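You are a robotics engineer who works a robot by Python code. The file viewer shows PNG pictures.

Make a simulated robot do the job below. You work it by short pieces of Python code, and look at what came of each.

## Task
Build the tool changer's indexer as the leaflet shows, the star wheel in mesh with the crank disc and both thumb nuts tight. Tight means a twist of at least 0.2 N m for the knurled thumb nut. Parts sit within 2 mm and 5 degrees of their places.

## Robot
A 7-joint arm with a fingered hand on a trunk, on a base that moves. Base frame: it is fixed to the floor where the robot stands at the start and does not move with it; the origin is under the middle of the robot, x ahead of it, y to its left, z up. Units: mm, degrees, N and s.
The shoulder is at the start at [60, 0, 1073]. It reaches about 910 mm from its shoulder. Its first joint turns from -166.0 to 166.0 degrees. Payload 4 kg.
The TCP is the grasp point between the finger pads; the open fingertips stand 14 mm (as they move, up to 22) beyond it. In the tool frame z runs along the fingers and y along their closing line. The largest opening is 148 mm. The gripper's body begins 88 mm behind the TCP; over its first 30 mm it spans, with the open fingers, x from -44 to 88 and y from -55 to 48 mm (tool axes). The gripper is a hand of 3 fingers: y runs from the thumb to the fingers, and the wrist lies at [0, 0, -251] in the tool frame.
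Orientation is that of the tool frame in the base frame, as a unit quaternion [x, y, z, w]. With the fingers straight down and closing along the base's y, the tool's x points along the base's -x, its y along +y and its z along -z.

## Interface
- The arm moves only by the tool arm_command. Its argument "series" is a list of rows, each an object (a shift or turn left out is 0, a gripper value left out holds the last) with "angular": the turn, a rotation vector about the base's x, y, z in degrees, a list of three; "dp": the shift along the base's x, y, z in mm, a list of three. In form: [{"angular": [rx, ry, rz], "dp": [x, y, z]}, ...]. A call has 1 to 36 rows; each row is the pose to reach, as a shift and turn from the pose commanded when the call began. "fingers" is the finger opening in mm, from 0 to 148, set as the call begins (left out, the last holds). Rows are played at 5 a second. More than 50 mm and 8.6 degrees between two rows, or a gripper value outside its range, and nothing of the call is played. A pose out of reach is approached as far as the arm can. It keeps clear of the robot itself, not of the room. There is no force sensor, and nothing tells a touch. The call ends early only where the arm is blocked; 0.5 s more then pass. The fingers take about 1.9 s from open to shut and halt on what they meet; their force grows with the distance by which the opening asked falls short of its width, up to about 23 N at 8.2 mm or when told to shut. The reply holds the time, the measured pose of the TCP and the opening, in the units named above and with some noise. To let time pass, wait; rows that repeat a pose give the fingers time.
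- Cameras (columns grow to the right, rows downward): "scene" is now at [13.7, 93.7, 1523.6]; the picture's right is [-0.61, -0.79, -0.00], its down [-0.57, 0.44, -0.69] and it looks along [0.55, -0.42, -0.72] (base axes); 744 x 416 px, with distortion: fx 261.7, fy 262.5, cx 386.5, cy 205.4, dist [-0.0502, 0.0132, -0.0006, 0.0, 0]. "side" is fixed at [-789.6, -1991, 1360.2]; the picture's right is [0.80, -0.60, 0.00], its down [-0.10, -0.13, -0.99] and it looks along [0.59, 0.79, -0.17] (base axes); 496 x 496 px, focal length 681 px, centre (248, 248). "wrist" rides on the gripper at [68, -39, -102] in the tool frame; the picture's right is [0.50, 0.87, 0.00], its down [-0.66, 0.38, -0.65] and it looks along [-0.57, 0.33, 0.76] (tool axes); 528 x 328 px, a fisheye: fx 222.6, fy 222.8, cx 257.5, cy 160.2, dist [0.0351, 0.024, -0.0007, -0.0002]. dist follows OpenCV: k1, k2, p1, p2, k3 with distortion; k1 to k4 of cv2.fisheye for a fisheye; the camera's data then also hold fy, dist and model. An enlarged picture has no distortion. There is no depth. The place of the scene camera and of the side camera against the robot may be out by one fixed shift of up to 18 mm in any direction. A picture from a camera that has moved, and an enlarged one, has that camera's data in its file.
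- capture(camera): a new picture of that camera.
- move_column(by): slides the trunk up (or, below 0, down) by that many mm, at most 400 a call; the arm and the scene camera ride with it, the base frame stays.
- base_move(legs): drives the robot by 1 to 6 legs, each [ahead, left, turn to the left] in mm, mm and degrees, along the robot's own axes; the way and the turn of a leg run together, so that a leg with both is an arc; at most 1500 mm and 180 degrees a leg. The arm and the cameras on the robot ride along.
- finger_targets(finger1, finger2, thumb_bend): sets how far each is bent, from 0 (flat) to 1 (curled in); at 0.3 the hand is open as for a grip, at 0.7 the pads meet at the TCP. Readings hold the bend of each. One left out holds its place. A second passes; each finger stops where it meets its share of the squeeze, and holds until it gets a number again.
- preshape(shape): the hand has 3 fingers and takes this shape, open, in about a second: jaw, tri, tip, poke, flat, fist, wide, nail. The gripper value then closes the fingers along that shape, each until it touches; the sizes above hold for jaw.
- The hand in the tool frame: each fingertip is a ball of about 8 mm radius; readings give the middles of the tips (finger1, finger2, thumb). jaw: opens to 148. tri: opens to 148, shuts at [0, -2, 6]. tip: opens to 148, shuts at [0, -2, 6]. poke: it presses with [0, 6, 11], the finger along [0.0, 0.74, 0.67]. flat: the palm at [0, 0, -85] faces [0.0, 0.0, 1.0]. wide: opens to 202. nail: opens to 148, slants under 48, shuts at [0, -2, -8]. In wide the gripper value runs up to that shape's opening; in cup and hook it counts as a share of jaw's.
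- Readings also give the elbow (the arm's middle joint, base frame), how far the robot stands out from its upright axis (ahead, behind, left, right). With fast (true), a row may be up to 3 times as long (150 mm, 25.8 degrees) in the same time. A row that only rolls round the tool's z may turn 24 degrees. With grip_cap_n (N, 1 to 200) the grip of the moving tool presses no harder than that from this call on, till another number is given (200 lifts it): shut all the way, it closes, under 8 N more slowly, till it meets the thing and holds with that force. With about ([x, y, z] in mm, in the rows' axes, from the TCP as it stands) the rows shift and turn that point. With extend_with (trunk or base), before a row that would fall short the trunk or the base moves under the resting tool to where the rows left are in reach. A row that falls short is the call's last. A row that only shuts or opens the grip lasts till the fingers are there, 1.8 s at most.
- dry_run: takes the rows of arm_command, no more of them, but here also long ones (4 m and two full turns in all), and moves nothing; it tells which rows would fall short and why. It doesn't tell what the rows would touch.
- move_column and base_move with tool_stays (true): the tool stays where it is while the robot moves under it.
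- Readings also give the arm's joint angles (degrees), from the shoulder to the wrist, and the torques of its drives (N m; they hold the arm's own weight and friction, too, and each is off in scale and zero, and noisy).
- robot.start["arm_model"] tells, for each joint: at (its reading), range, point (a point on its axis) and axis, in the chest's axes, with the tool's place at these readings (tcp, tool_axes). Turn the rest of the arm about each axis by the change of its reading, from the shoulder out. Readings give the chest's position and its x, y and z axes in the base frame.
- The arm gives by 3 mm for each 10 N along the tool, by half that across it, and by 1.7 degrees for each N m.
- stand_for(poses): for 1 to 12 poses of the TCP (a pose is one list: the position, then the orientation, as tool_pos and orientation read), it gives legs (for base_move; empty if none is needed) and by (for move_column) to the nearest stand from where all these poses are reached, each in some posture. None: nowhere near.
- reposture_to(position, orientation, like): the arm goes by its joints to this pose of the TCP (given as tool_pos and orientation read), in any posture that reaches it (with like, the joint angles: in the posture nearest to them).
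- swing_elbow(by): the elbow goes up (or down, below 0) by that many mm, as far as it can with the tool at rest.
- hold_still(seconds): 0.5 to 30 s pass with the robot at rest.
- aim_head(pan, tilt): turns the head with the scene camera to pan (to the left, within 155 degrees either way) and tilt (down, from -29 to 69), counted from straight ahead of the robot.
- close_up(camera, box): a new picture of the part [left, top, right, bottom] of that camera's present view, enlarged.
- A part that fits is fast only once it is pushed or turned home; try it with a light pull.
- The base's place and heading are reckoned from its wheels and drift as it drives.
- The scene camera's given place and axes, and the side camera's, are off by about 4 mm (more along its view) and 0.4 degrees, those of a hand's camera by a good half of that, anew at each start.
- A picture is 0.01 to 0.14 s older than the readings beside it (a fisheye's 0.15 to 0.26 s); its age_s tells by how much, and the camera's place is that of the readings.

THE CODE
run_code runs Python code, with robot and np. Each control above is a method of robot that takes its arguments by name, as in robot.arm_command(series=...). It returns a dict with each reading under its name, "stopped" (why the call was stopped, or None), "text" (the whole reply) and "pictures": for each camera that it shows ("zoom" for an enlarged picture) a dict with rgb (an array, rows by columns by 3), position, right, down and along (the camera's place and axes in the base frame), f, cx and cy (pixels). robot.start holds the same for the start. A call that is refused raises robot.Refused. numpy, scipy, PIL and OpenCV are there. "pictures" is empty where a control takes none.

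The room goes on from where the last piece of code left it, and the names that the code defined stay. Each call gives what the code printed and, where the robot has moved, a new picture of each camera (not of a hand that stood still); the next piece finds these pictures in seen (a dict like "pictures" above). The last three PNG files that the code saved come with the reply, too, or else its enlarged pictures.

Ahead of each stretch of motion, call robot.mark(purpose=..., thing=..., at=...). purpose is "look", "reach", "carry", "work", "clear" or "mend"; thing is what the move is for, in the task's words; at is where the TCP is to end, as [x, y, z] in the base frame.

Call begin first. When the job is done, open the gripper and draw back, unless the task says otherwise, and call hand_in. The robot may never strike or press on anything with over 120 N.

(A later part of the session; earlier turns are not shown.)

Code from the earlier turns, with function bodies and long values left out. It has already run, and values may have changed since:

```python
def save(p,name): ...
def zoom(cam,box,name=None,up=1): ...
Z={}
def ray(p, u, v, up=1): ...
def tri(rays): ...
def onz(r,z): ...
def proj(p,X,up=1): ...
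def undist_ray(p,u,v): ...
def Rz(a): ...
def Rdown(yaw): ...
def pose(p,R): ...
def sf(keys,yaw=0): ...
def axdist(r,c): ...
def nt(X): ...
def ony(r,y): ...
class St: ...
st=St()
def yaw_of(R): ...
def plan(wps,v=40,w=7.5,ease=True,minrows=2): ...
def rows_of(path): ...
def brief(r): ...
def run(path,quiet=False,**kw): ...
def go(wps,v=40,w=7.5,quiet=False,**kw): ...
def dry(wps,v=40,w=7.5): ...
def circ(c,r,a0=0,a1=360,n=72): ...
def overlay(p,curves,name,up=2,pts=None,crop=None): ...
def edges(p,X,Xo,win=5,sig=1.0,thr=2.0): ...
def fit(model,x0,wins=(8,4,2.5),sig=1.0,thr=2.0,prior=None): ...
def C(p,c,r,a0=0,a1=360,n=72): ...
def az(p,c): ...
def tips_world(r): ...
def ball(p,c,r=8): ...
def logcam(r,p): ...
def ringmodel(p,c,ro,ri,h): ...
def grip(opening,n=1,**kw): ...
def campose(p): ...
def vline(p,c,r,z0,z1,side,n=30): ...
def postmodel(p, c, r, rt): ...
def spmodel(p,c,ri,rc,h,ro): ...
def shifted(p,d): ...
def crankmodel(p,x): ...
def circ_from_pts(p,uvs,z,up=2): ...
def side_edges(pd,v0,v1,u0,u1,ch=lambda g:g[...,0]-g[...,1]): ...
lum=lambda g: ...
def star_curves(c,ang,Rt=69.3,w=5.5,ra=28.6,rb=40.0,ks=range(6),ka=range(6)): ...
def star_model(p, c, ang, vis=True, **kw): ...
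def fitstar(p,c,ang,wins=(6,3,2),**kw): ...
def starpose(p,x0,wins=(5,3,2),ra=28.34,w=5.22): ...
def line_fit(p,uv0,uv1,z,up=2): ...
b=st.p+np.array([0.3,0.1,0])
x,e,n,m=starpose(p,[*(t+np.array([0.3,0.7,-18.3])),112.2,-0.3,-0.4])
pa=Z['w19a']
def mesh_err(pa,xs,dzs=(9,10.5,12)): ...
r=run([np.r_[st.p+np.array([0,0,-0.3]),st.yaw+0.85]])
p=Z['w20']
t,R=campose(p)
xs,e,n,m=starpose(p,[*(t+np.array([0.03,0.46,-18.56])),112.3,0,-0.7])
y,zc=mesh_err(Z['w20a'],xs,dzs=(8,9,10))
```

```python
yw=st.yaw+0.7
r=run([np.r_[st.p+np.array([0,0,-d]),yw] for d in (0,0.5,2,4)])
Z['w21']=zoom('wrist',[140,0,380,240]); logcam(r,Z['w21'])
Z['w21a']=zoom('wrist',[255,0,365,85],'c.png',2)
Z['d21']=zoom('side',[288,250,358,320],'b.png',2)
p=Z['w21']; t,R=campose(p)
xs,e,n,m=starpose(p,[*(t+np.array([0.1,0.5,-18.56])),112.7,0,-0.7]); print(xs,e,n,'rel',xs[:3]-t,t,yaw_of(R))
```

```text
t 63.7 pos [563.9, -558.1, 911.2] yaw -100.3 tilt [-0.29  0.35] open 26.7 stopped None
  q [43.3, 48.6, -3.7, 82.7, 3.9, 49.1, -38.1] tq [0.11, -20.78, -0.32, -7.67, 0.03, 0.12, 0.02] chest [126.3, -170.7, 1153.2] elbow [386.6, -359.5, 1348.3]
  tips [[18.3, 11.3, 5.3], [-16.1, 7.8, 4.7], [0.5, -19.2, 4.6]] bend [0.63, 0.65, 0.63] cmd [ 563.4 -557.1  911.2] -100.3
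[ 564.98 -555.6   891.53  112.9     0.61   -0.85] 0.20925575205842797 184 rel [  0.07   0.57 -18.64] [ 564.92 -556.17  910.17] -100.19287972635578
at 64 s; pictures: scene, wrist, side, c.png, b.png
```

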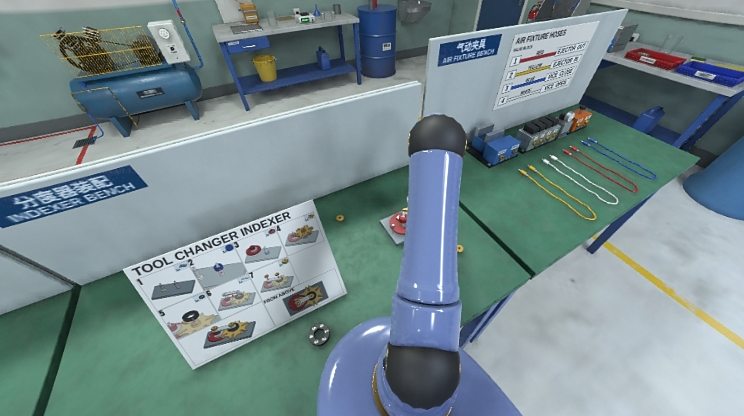

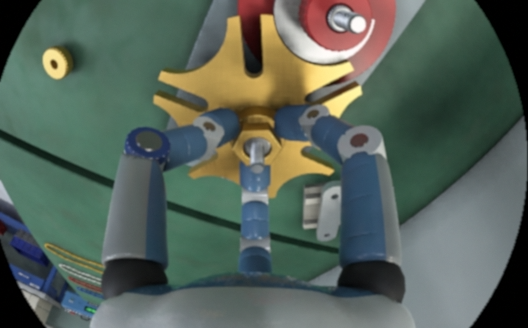

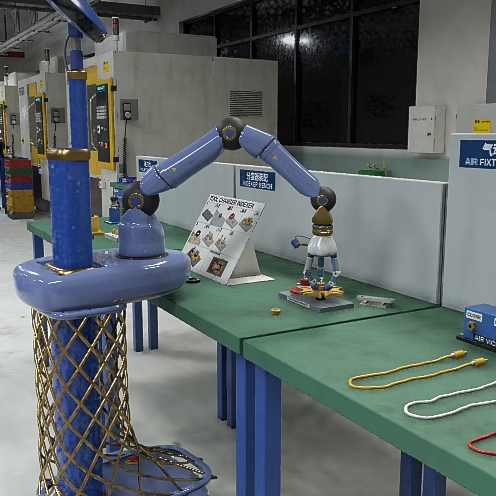

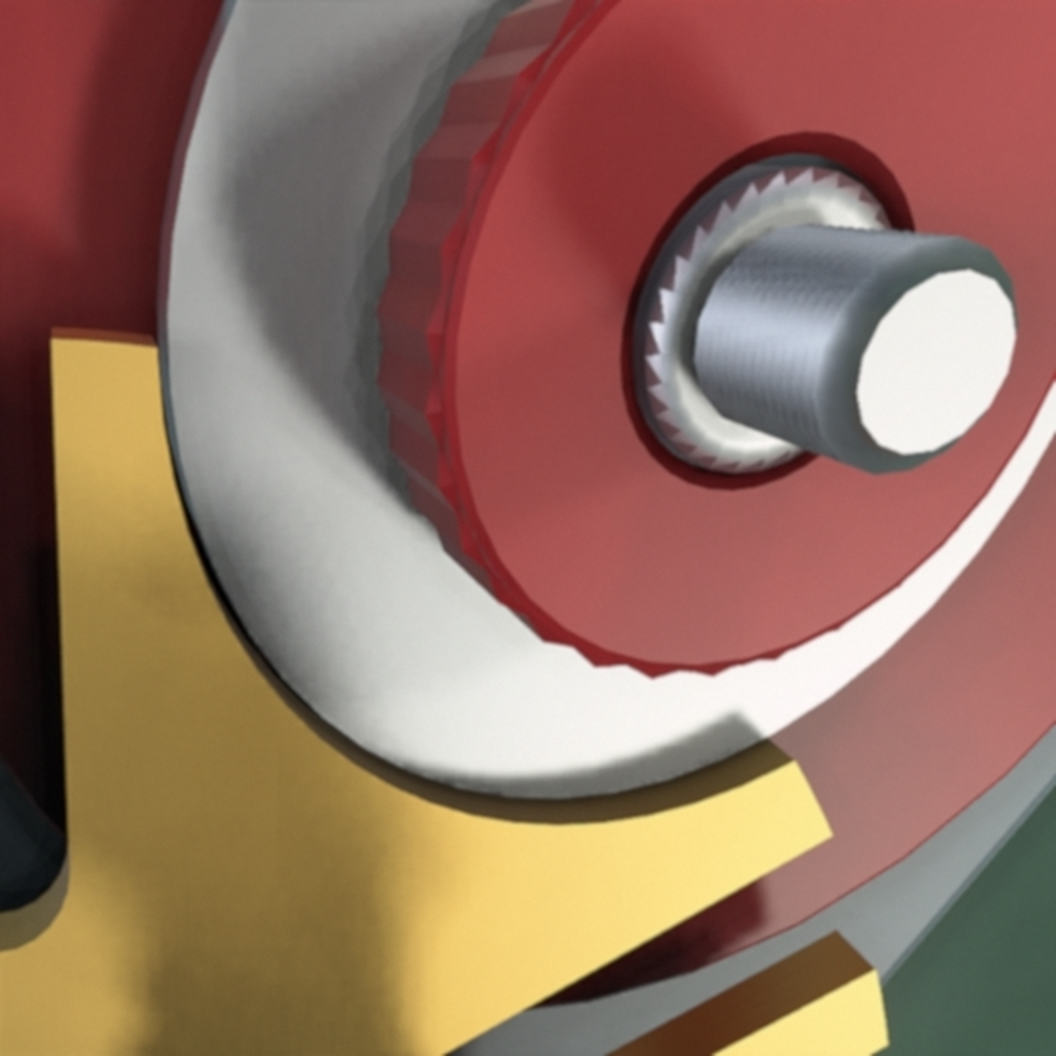

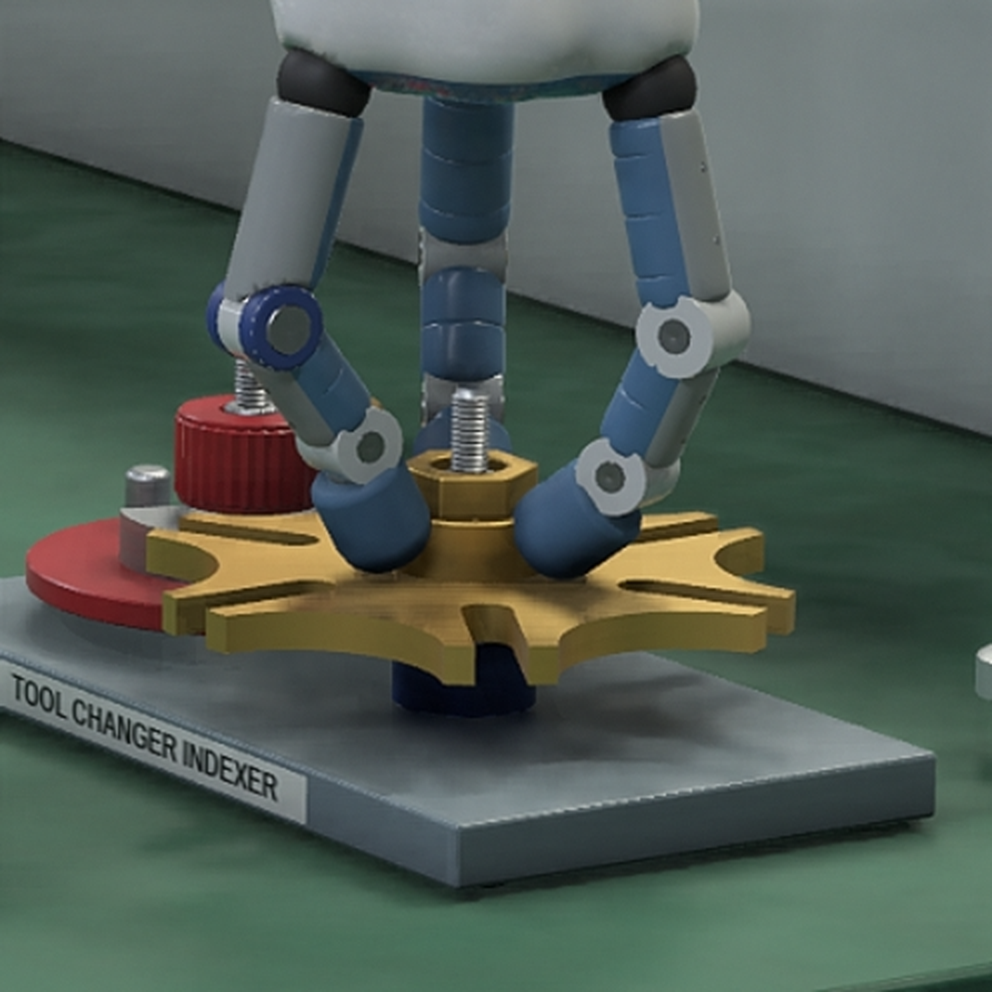

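```python
r=run([np.r_[st.p+np.array([0,0,-d]),st.yaw] for d in (2.5,5,6.4)])
Z['w22']=zoom('wrist',[140,0,380,240],'a.png',2); logcam(r,Z['w22'])
Z['d22']=zoom('side',[288,255,358,325],'b.png',2)
p=Z['w22']; t,R=campose(p)
xs,e,n,m=starpose(p,[*(t+np.array([0.1,0.5,-18.56])),112.7,0,-0.7]); print(xs,e,n,'rel',xs[:3]-t,t,yaw_of(R))
print(robot.dry_run(series=[{'dp':[0,0,60]},{'dp':list(np.array([440,-250,960])-st.p),'angular':[0,0,10]},{'dp':list(np.array([429.4,-65.3,900])-st.p),'angular':[0,0,19.3]},{'dp':list(np.array([429.4,-65.3,863])-st.p),'angular':[0,0,19.3]}])['text'])
```

```text
t 64.8 pos [563.1, -557.9, 905.9] yaw -100.3 tilt [-0.15  0.18] open 26.7 stopped None
  q [43.2, 49.2, -3.7, 82.8, 3.9, 48.4, -38.0] tq [-0.86, -19.84, 0.44, -7.46, 0.25, 0.26, 0.03] chest [126.2, -170.8, 1153.2] elbow [385.0, -362.4, 1344.0]
  tips [[18.3, 10.1, 5.0], [-16.1, 7.8, 4.7], [0.5, -19.2, 4.6]] bend [0.63, 0.65, 0.63] cmd [ 563.4 -557.1  904.8] -100.3
[ 563.51 -557.85  887.33  112.97    0.33   -0.42] 0.19751002318121524 179 rel [ -0.01   0.49 -18.66] [ 563.53 -558.34  905.99] -100.20797255015417
would fall short: row 3 (row 3: joint 4 at its end (1 is at the shoulder); short by 134.0 mm and 7.0 degrees; another posture of the arm reaches the last pose; with extend_with the robot looks for a place from which the rows are in reach)
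fingertips at the last pose, as now bent (base frame): [[437.0, -46.0, 859.0], [441.0, -80.0, 859.0], [411.0, -68.0, 859.0]]
at 65 s; pictures: scene, wrist, side, a.png, b.png
```

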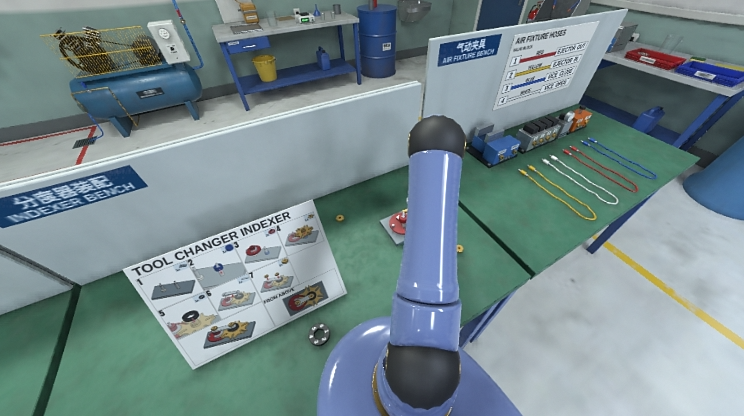

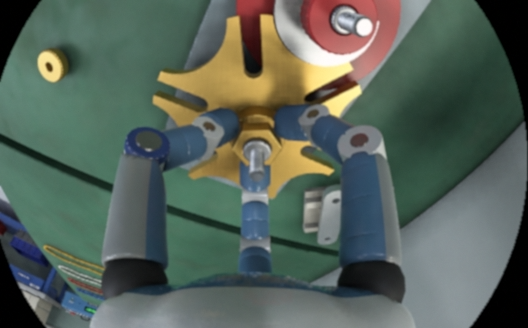

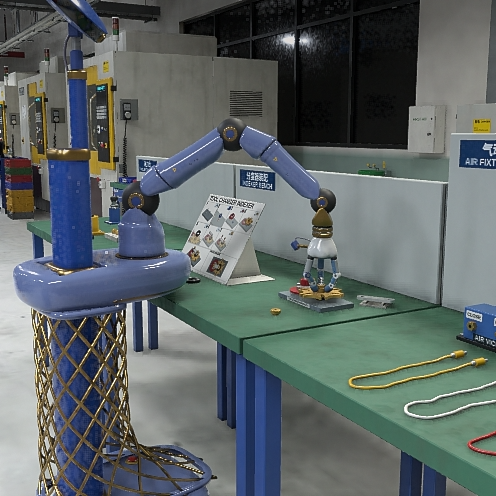

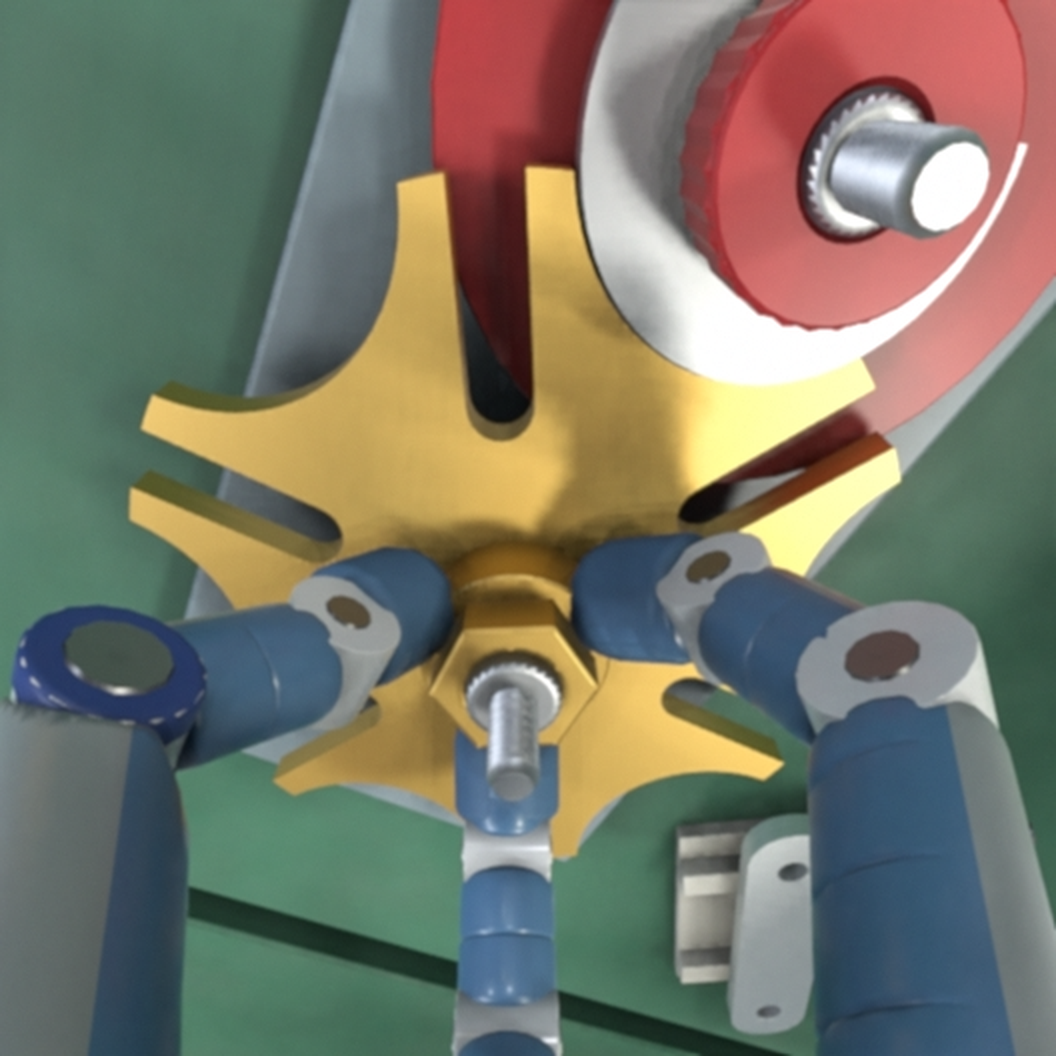

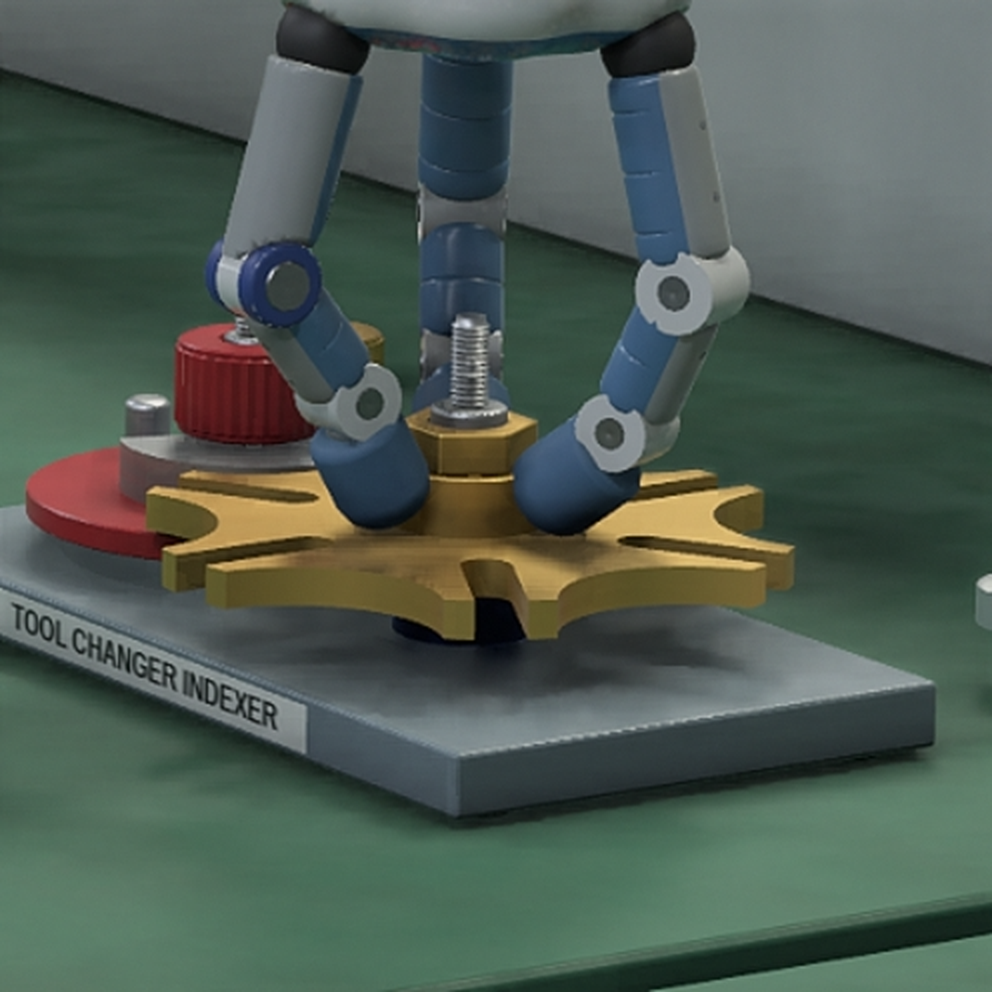

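```python
robot.mark(purpose='clear',thing='star wheel',at=[563,-557,965])
r=grip(52,quiet=True)
r=go([(st.p+np.array([0,0,60]),st.yaw)],v=25,quiet=True)
Z['w23']=zoom('wrist',[140,0,380,240]); logcam(r,Z['w23'])
robot.mark(purpose='reach',thing='dial',at=[429,-65,864])
r=robot.base_move(legs=[[0,-105,0]],tool_stays=True); brief(r); print(r['robot x, y, heading'],r['stands out']); st.last=r
Z['w24']=zoom('wrist',[170,0,370,200],'a.png',2); logcam(r,Z['w24']); print(campose(Z['w23'])[0],campose(Z['w24'])[0],yaw_of(campose(Z['w24'])[1]))
Z['d24']=zoom('side',[280,255,360,335],'b.png',2)
```

```text
t 70.4 pos [562.5, -557.5, 967.0] yaw -100.4 tilt [0.09 0.07] open 53.7 stopped None
  q [33.9, 33.3, -3.7, 100.5, 3.0, 46.3, -28.9] tq [-0.35, -13.57, -0.06, -6.01, -0.05, 0.09, 0.04] chest [124.8, -275.2, 1152.9] elbow [360.6, -396.9, 1413.0]
  tips [[30.4, 17.5, 6.1], [-30.6, 17.4, 5.4], [-0.4, -34.1, 6.5]] bend [0.56, 0.56, 0.56] cmd [ 563.4 -557.1  964.8] -100.3
[124.8, -273.7, -0.2] [497.0, 349.0, 320.0, 354.0]
[ 563.22 -556.94  964.96] [ 561.67 -557.07  965.7 ] -100.24776187460475
at 70 s; pictures: scene, wrist, side, a.png, b.png
```

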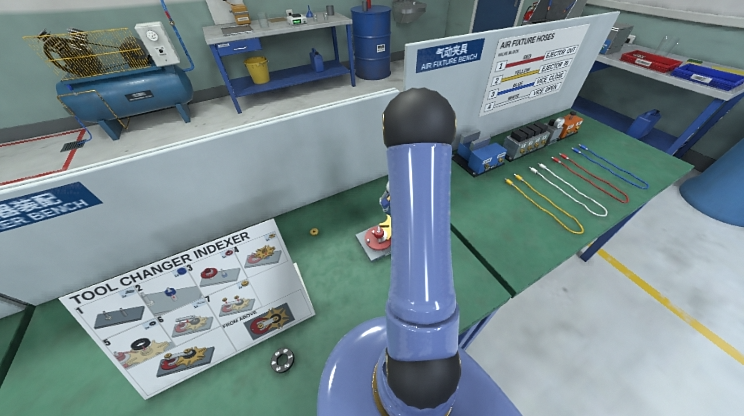

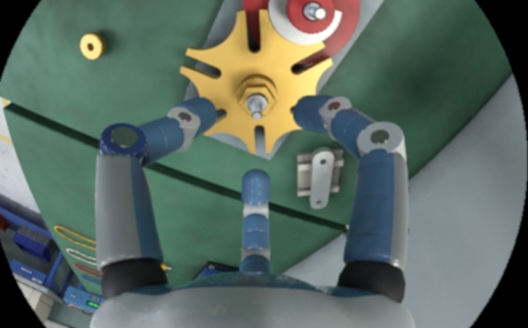

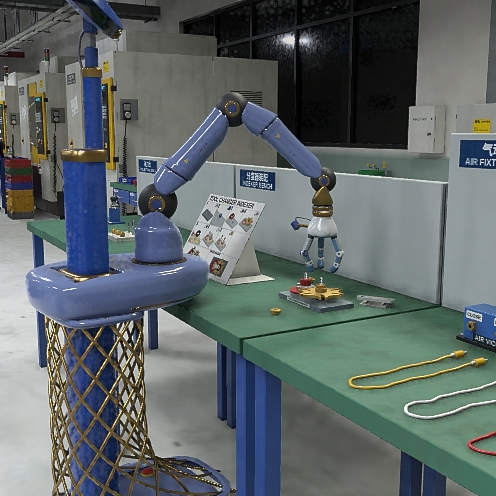

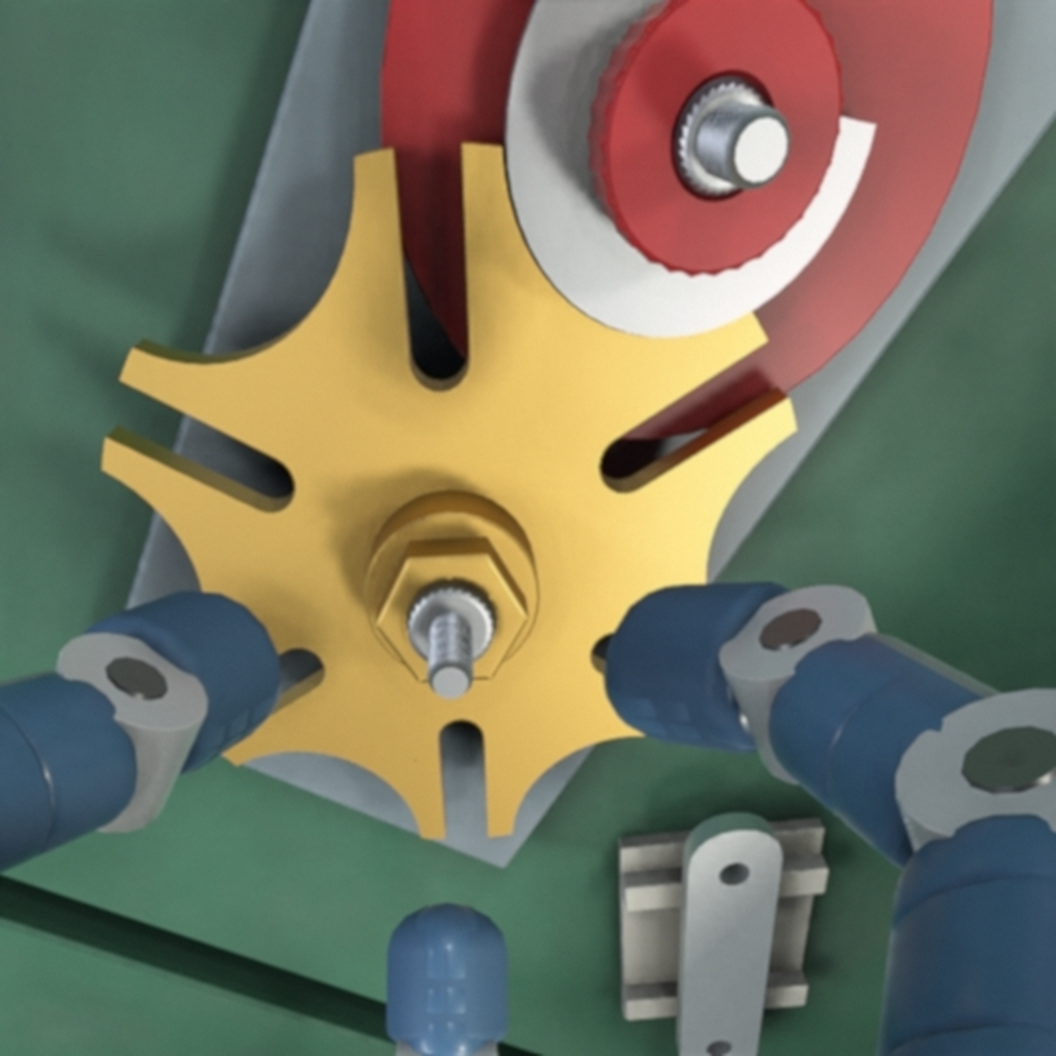

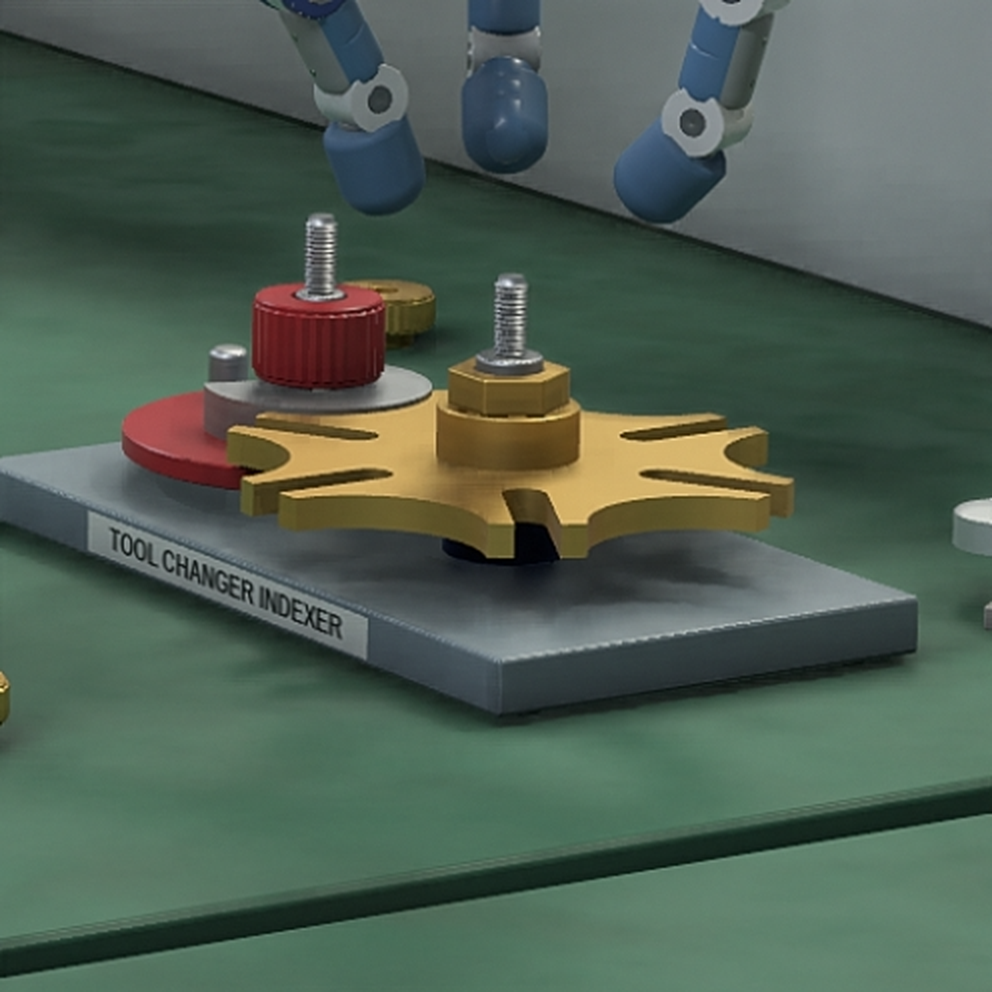

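```python
Z['w24b']=zoom('wrist',[285,140,355,215]); Z['w24n']=zoom('wrist',[62,15,122,75])
p=Z['w24']; t,R=campose(p)
xs24,e,n,m=starpose(p,[563,-557,886,112.7,0,0],wins=(10,6,3,2)); print(xs24,e,n,t)
st.p=np.array([562.2,-557.2,965.5])
path=plan([((505,-400,972),-94),((462,-240,975),-88),((443,-125,945),-83),((429.4,-65.3,898),-80.5)])
print(robot.dry_run(series=rows_of(path)+[{'dp':list(np.array([429.4,-65.3,863])-st.p),'angular':[0,0,19.8]}])['text'])
```

```text
[ 561.56 -556.82  885.84  112.78    0.23    0.23] 0.23113176835297672 188 [ 561.67 -557.07  965.7 ]
every row is in reach
fingertips at the last pose, as now bent (base frame): [[443.0, -34.0, 857.0], [453.0, -93.0, 858.0], [397.0, -72.0, 857.0]]
at 70 s; pictures: scene, wrist, side, 180_zoom.png, 181_zoom.png
```

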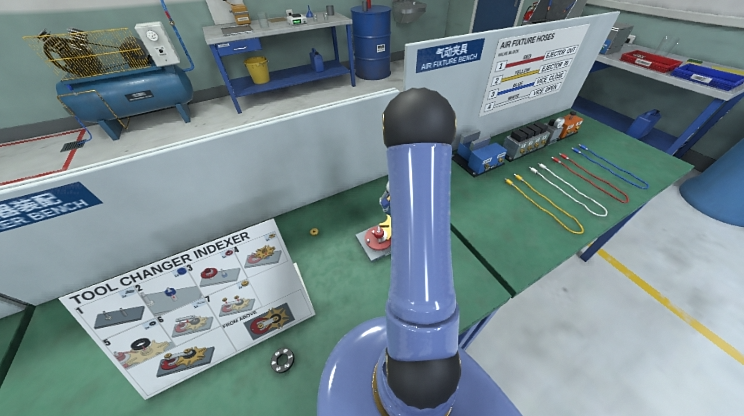

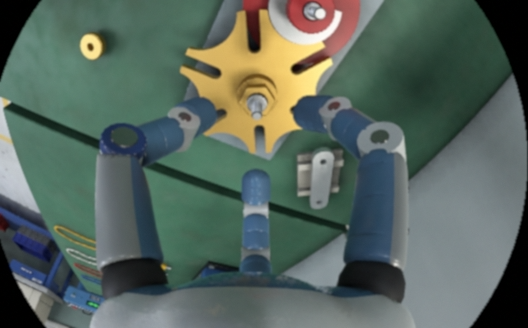

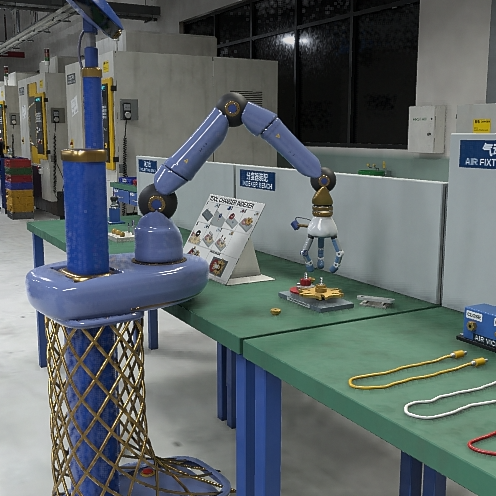

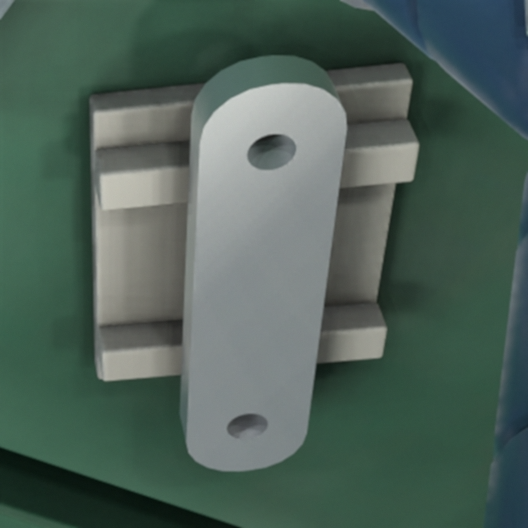

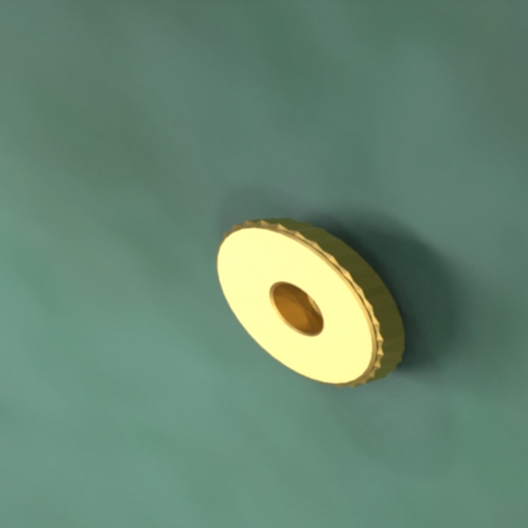

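```python
robot.mark(purpose='reach',thing='dial',at=[429,-65,864])
r=run(path,fingers=74)
Z['w25']=zoom('wrist',[190,40,330,180],'a.png',2); logcam(r,Z['w25']); print(campose(Z['w25'])[0])
Z['d25']=zoom('side',[165,245,225,305],'b.png',2)
Z['s25']=zoom('scene',[230,320,340,390],'c.png',1.6)
```

```text
t 74.2 pos [429.4, -65.8, 898.6] yaw -80.8 tilt [-0.09  0.07] open 74.1 stopped None
  q [-30.1, 25.8, 11.2, 134.7, -13.4, 20.5, 43.4] tq [0.58, -10.08, 0.87, -3.95, -0.06, 0.12, 0.04] chest [124.8, -274.7, 1152.9] elbow [333.7, -175.6, 1440.2]
  tips [[39.3, 22.6, 6.6], [-38.1, 22.6, 4.6], [-0.4, -44.7, 6.5]] bend [0.5, 0.5, 0.5] cmd [429.4 -65.3 898. ] -80.50000000000001
[429.47 -65.7  898.69]
at 74 s; pictures: scene, wrist, side, a.png, b.png, c.png
```

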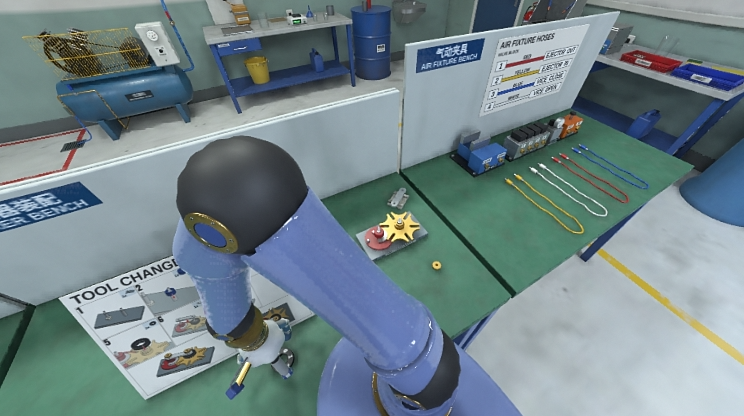

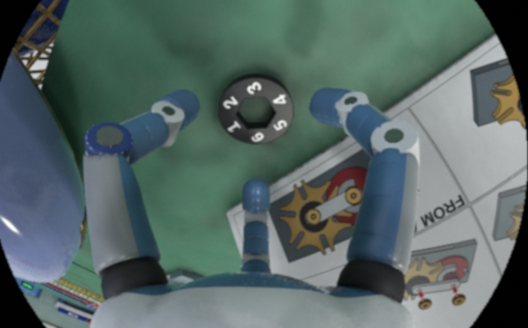

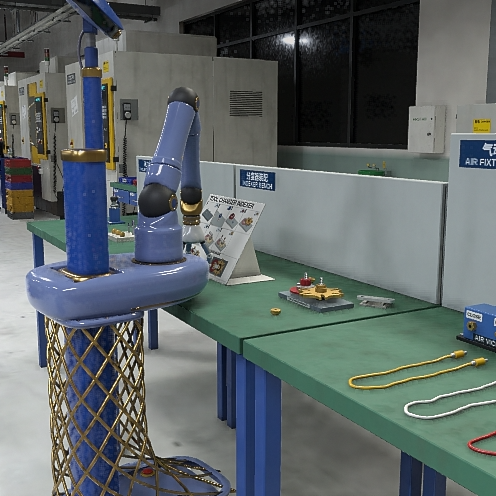

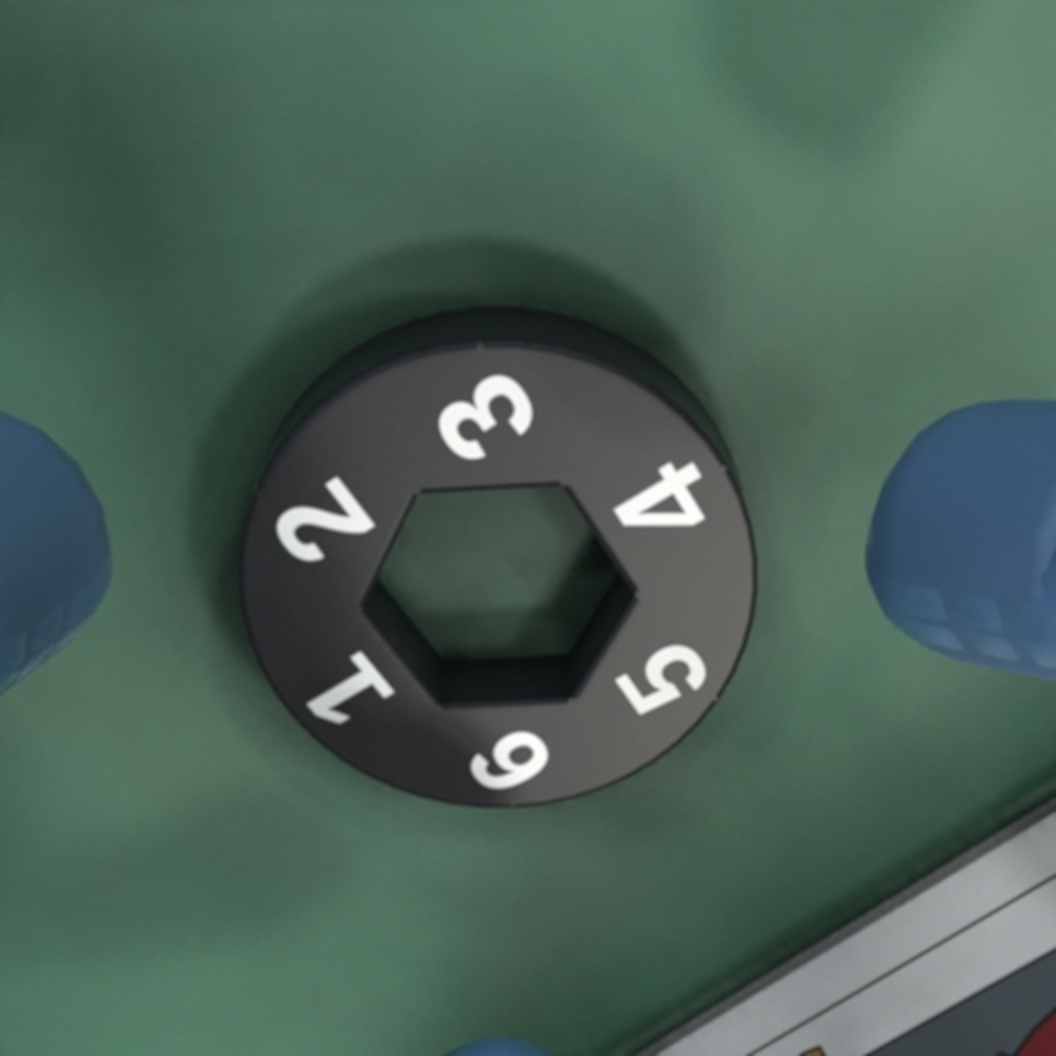

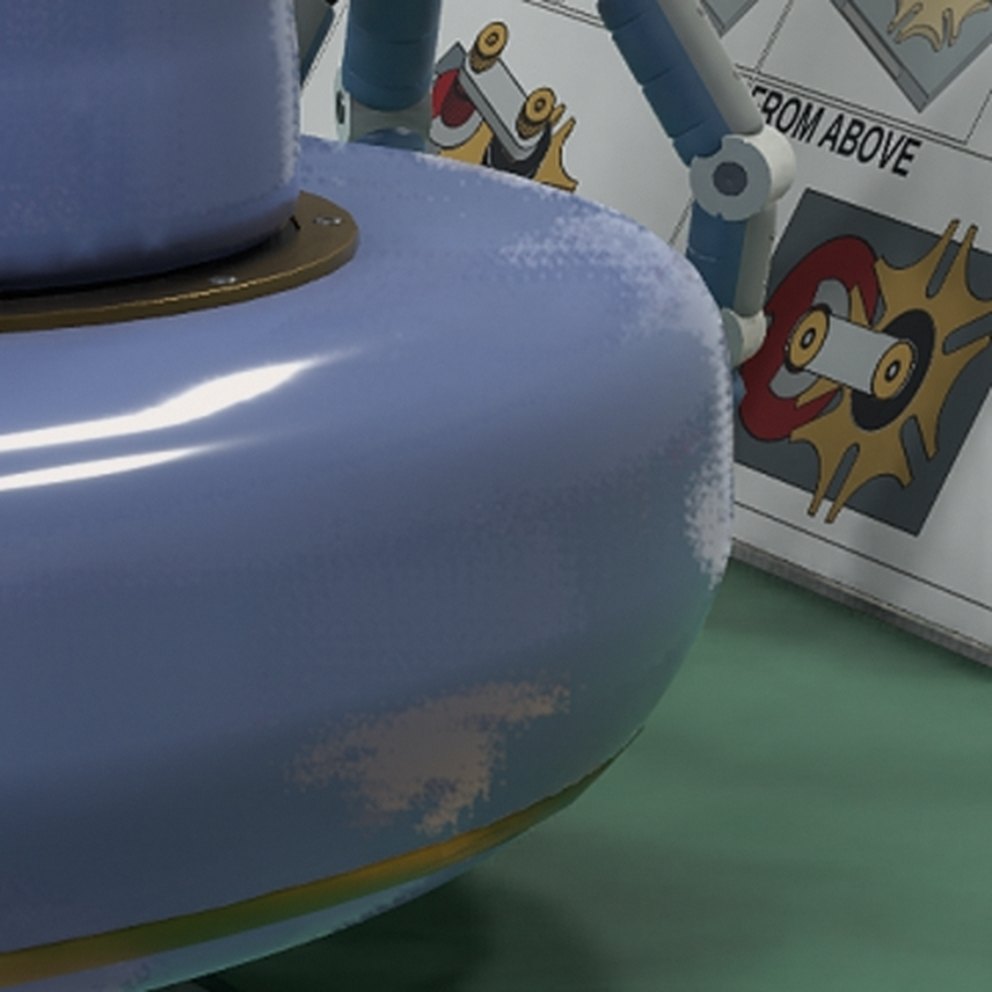

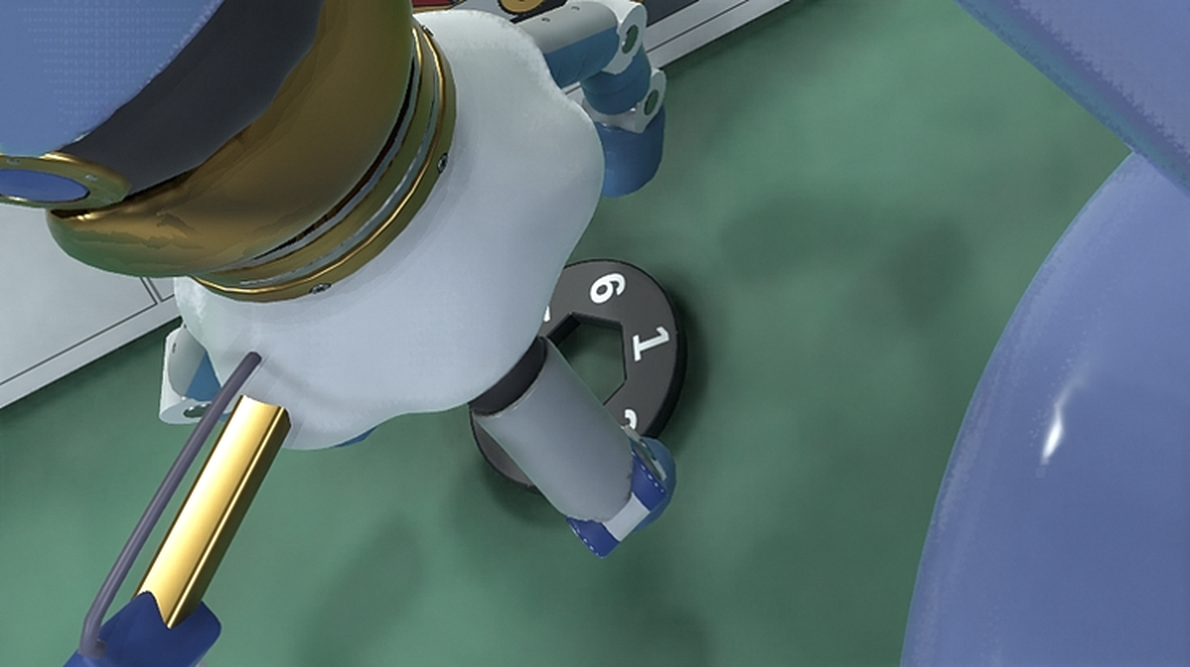

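```python
def hexedges(c,ang,af,ks=range(6),m=0.22,n=10):
    out=[]; Rv=af/np.sqrt(3)
    for k in ks:
        a0=np.radians(ang+60*k); a1=a0+np.pi/3
        v0=np.array(c)+Rv*np.array([np.cos(a0),np.sin(a0),0]); v1=np.array(c)+Rv*np.array([np.cos(a1),np.sin(a1),0])
        s=np.linspace(m,1-m,n)[:,None]; X=v0*(1-s)+v1*s; out.append((X,X+0.02*(v1-v0)))
    return out
def near_far(p,c,ang):
    a=az(p,c); d=[abs(((ang+60*k+30-a)+180)%360-180) for k in range(6)]
    return [k for k in range(6) if d[k]<90],[k for k in range(6) if d[k]>=90]
def dialmodel(p,x,ro=28.0):
    c=x[:3]; a=az(p,c); nr,fr=near_far(p,c,x[3])
    L=[C(p,c-np.array([0,0,0.4]),ro,a+95,a+265),C(p,c-np.array([0,0,x[5]]),ro,a-60,a+60,40)]
    L+=[(p,X,Xo) for X,Xo in hexedges(c-np.array([0,0,0.4]),x[3],x[4],nr)]
    L+=[(p,X,Xo) for X,Xo in hexedges(c-np.array([0,0,x[5]]),x[3],x[4],fr)]
    return L
p=Z['w25']; t,R=campose(p)
H=np.array([onz(ray(p,u,v,2),858) for u,v in [(417,492),(566,483),(637,594),(573,700),(441,707),(360,604)]]); hc=H.mean(0); print(hc,np.linalg.norm(H-hc,axis=1),np.degrees(np.arctan2((H-hc)[:,1],(H-hc)[:,0]))%60)
xd,e,n=fit(lambda x:dialmodel(p,x),[*hc,42.5,26.3,9.6],wins=(6,3,2),thr=1.5); print(xd,e,n,'rel',xd[:3]-t,yaw_of(R))
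overlay(p,[q[1] for q in dialmodel(p,xd)],'a.png',2)
```

```text
[429.18 -66.54 858.  ] [14.88 14.97 14.78 15.03 15.01 14.96] [43.21 42.01 42.26 42.73 43.03 40.88]
[429.91 -67.75 855.17  42.55  26.48  10.17] 0.30672758262833316 147 rel [  0.44  -2.05 -43.51] -80.72433841064247
at 74 s; pictures: a.png
```

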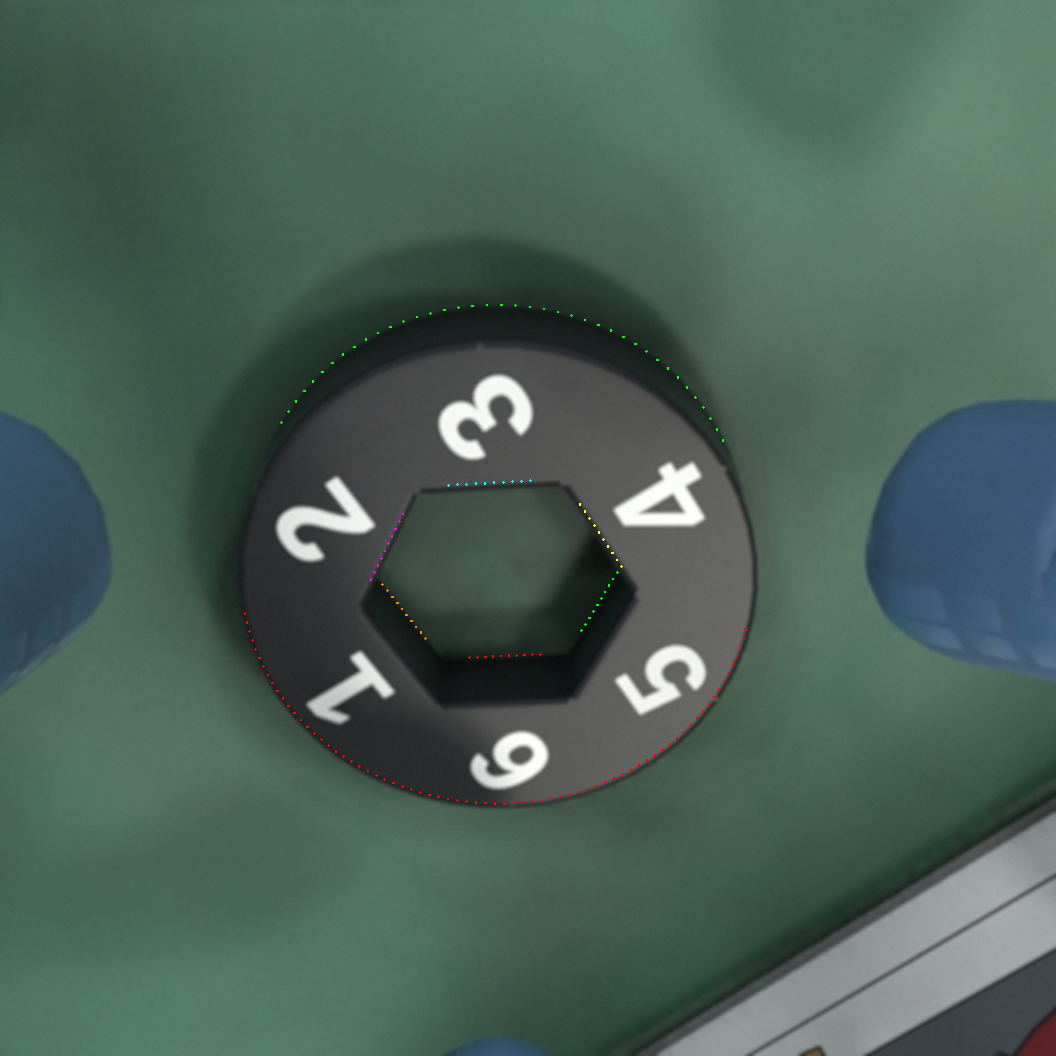

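```python
r=go([(st.p+np.array([0.1,-1.1,-34.2]),st.yaw)],v=12,quiet=True)
r=grip(0,grip_cap_n=9)
Z['w26']=zoom('wrist',[180,50,340,210],'a.png',2); logcam(r,Z['w26']); print(campose(Z['w26'])[0])
robot.mark(purpose='carry',thing='dial',at=[562,-557,912])
r=run([np.r_[st.p+np.array([0,0,d]),st.yaw] for d in (2,8,16,24)])
Z['w27']=zoom('wrist',[180,50,340,210],'b.png',2); logcam(r,Z['w27']); print(campose(Z['w27'])[0])
```

```text
t 77.0 pos [431.5, -66.4, 864.5] yaw -80.4 tilt [-0.16 -0.01] open 51.8 stopped None
  q [-33.1, 31.8, 7.7, 134.3, -15.6, 14.7, 45.1] tq [-0.17, -10.68, 0.38, -3.26, -0.06, 0.05, 0.06] chest [124.4, -272.5, 1152.0] elbow [357.1, -156.6, 1419.4]
  tips [[29.7, 17.2, 5.9], [-30.2, 16.8, 5.8], [-0.3, -31.5, 6.2]] bend [0.56, 0.56, 0.57] cmd [429.5 -66.4 863.8] -80.50000000000001
[428.64 -66.62 864.26]
t 78.4 pos [429.4, -67.1, 886.4] yaw -80.4 tilt [-0.16 -0.01] open 51.4 stopped None
  q [-31.1, 27.6, 10.0, 134.7, -14.2, 18.6, 43.7] tq [0.45, -10.25, 0.85, -3.72, -0.02, 0.11, -0.01] chest [124.5, -272.5, 1152.0] elbow [342.5, -173.2, 1431.7]
  tips [[29.7, 17.2, 5.9], [-29.4, 17.2, 4.6], [-0.3, -31.5, 6.2]] bend [0.56, 0.56, 0.57] cmd [429.5 -66.4 887.8] -80.50000000000001
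[429.53 -64.98 887.28]
at 78 s; pictures: scene, wrist, side, a.png, b.png
```

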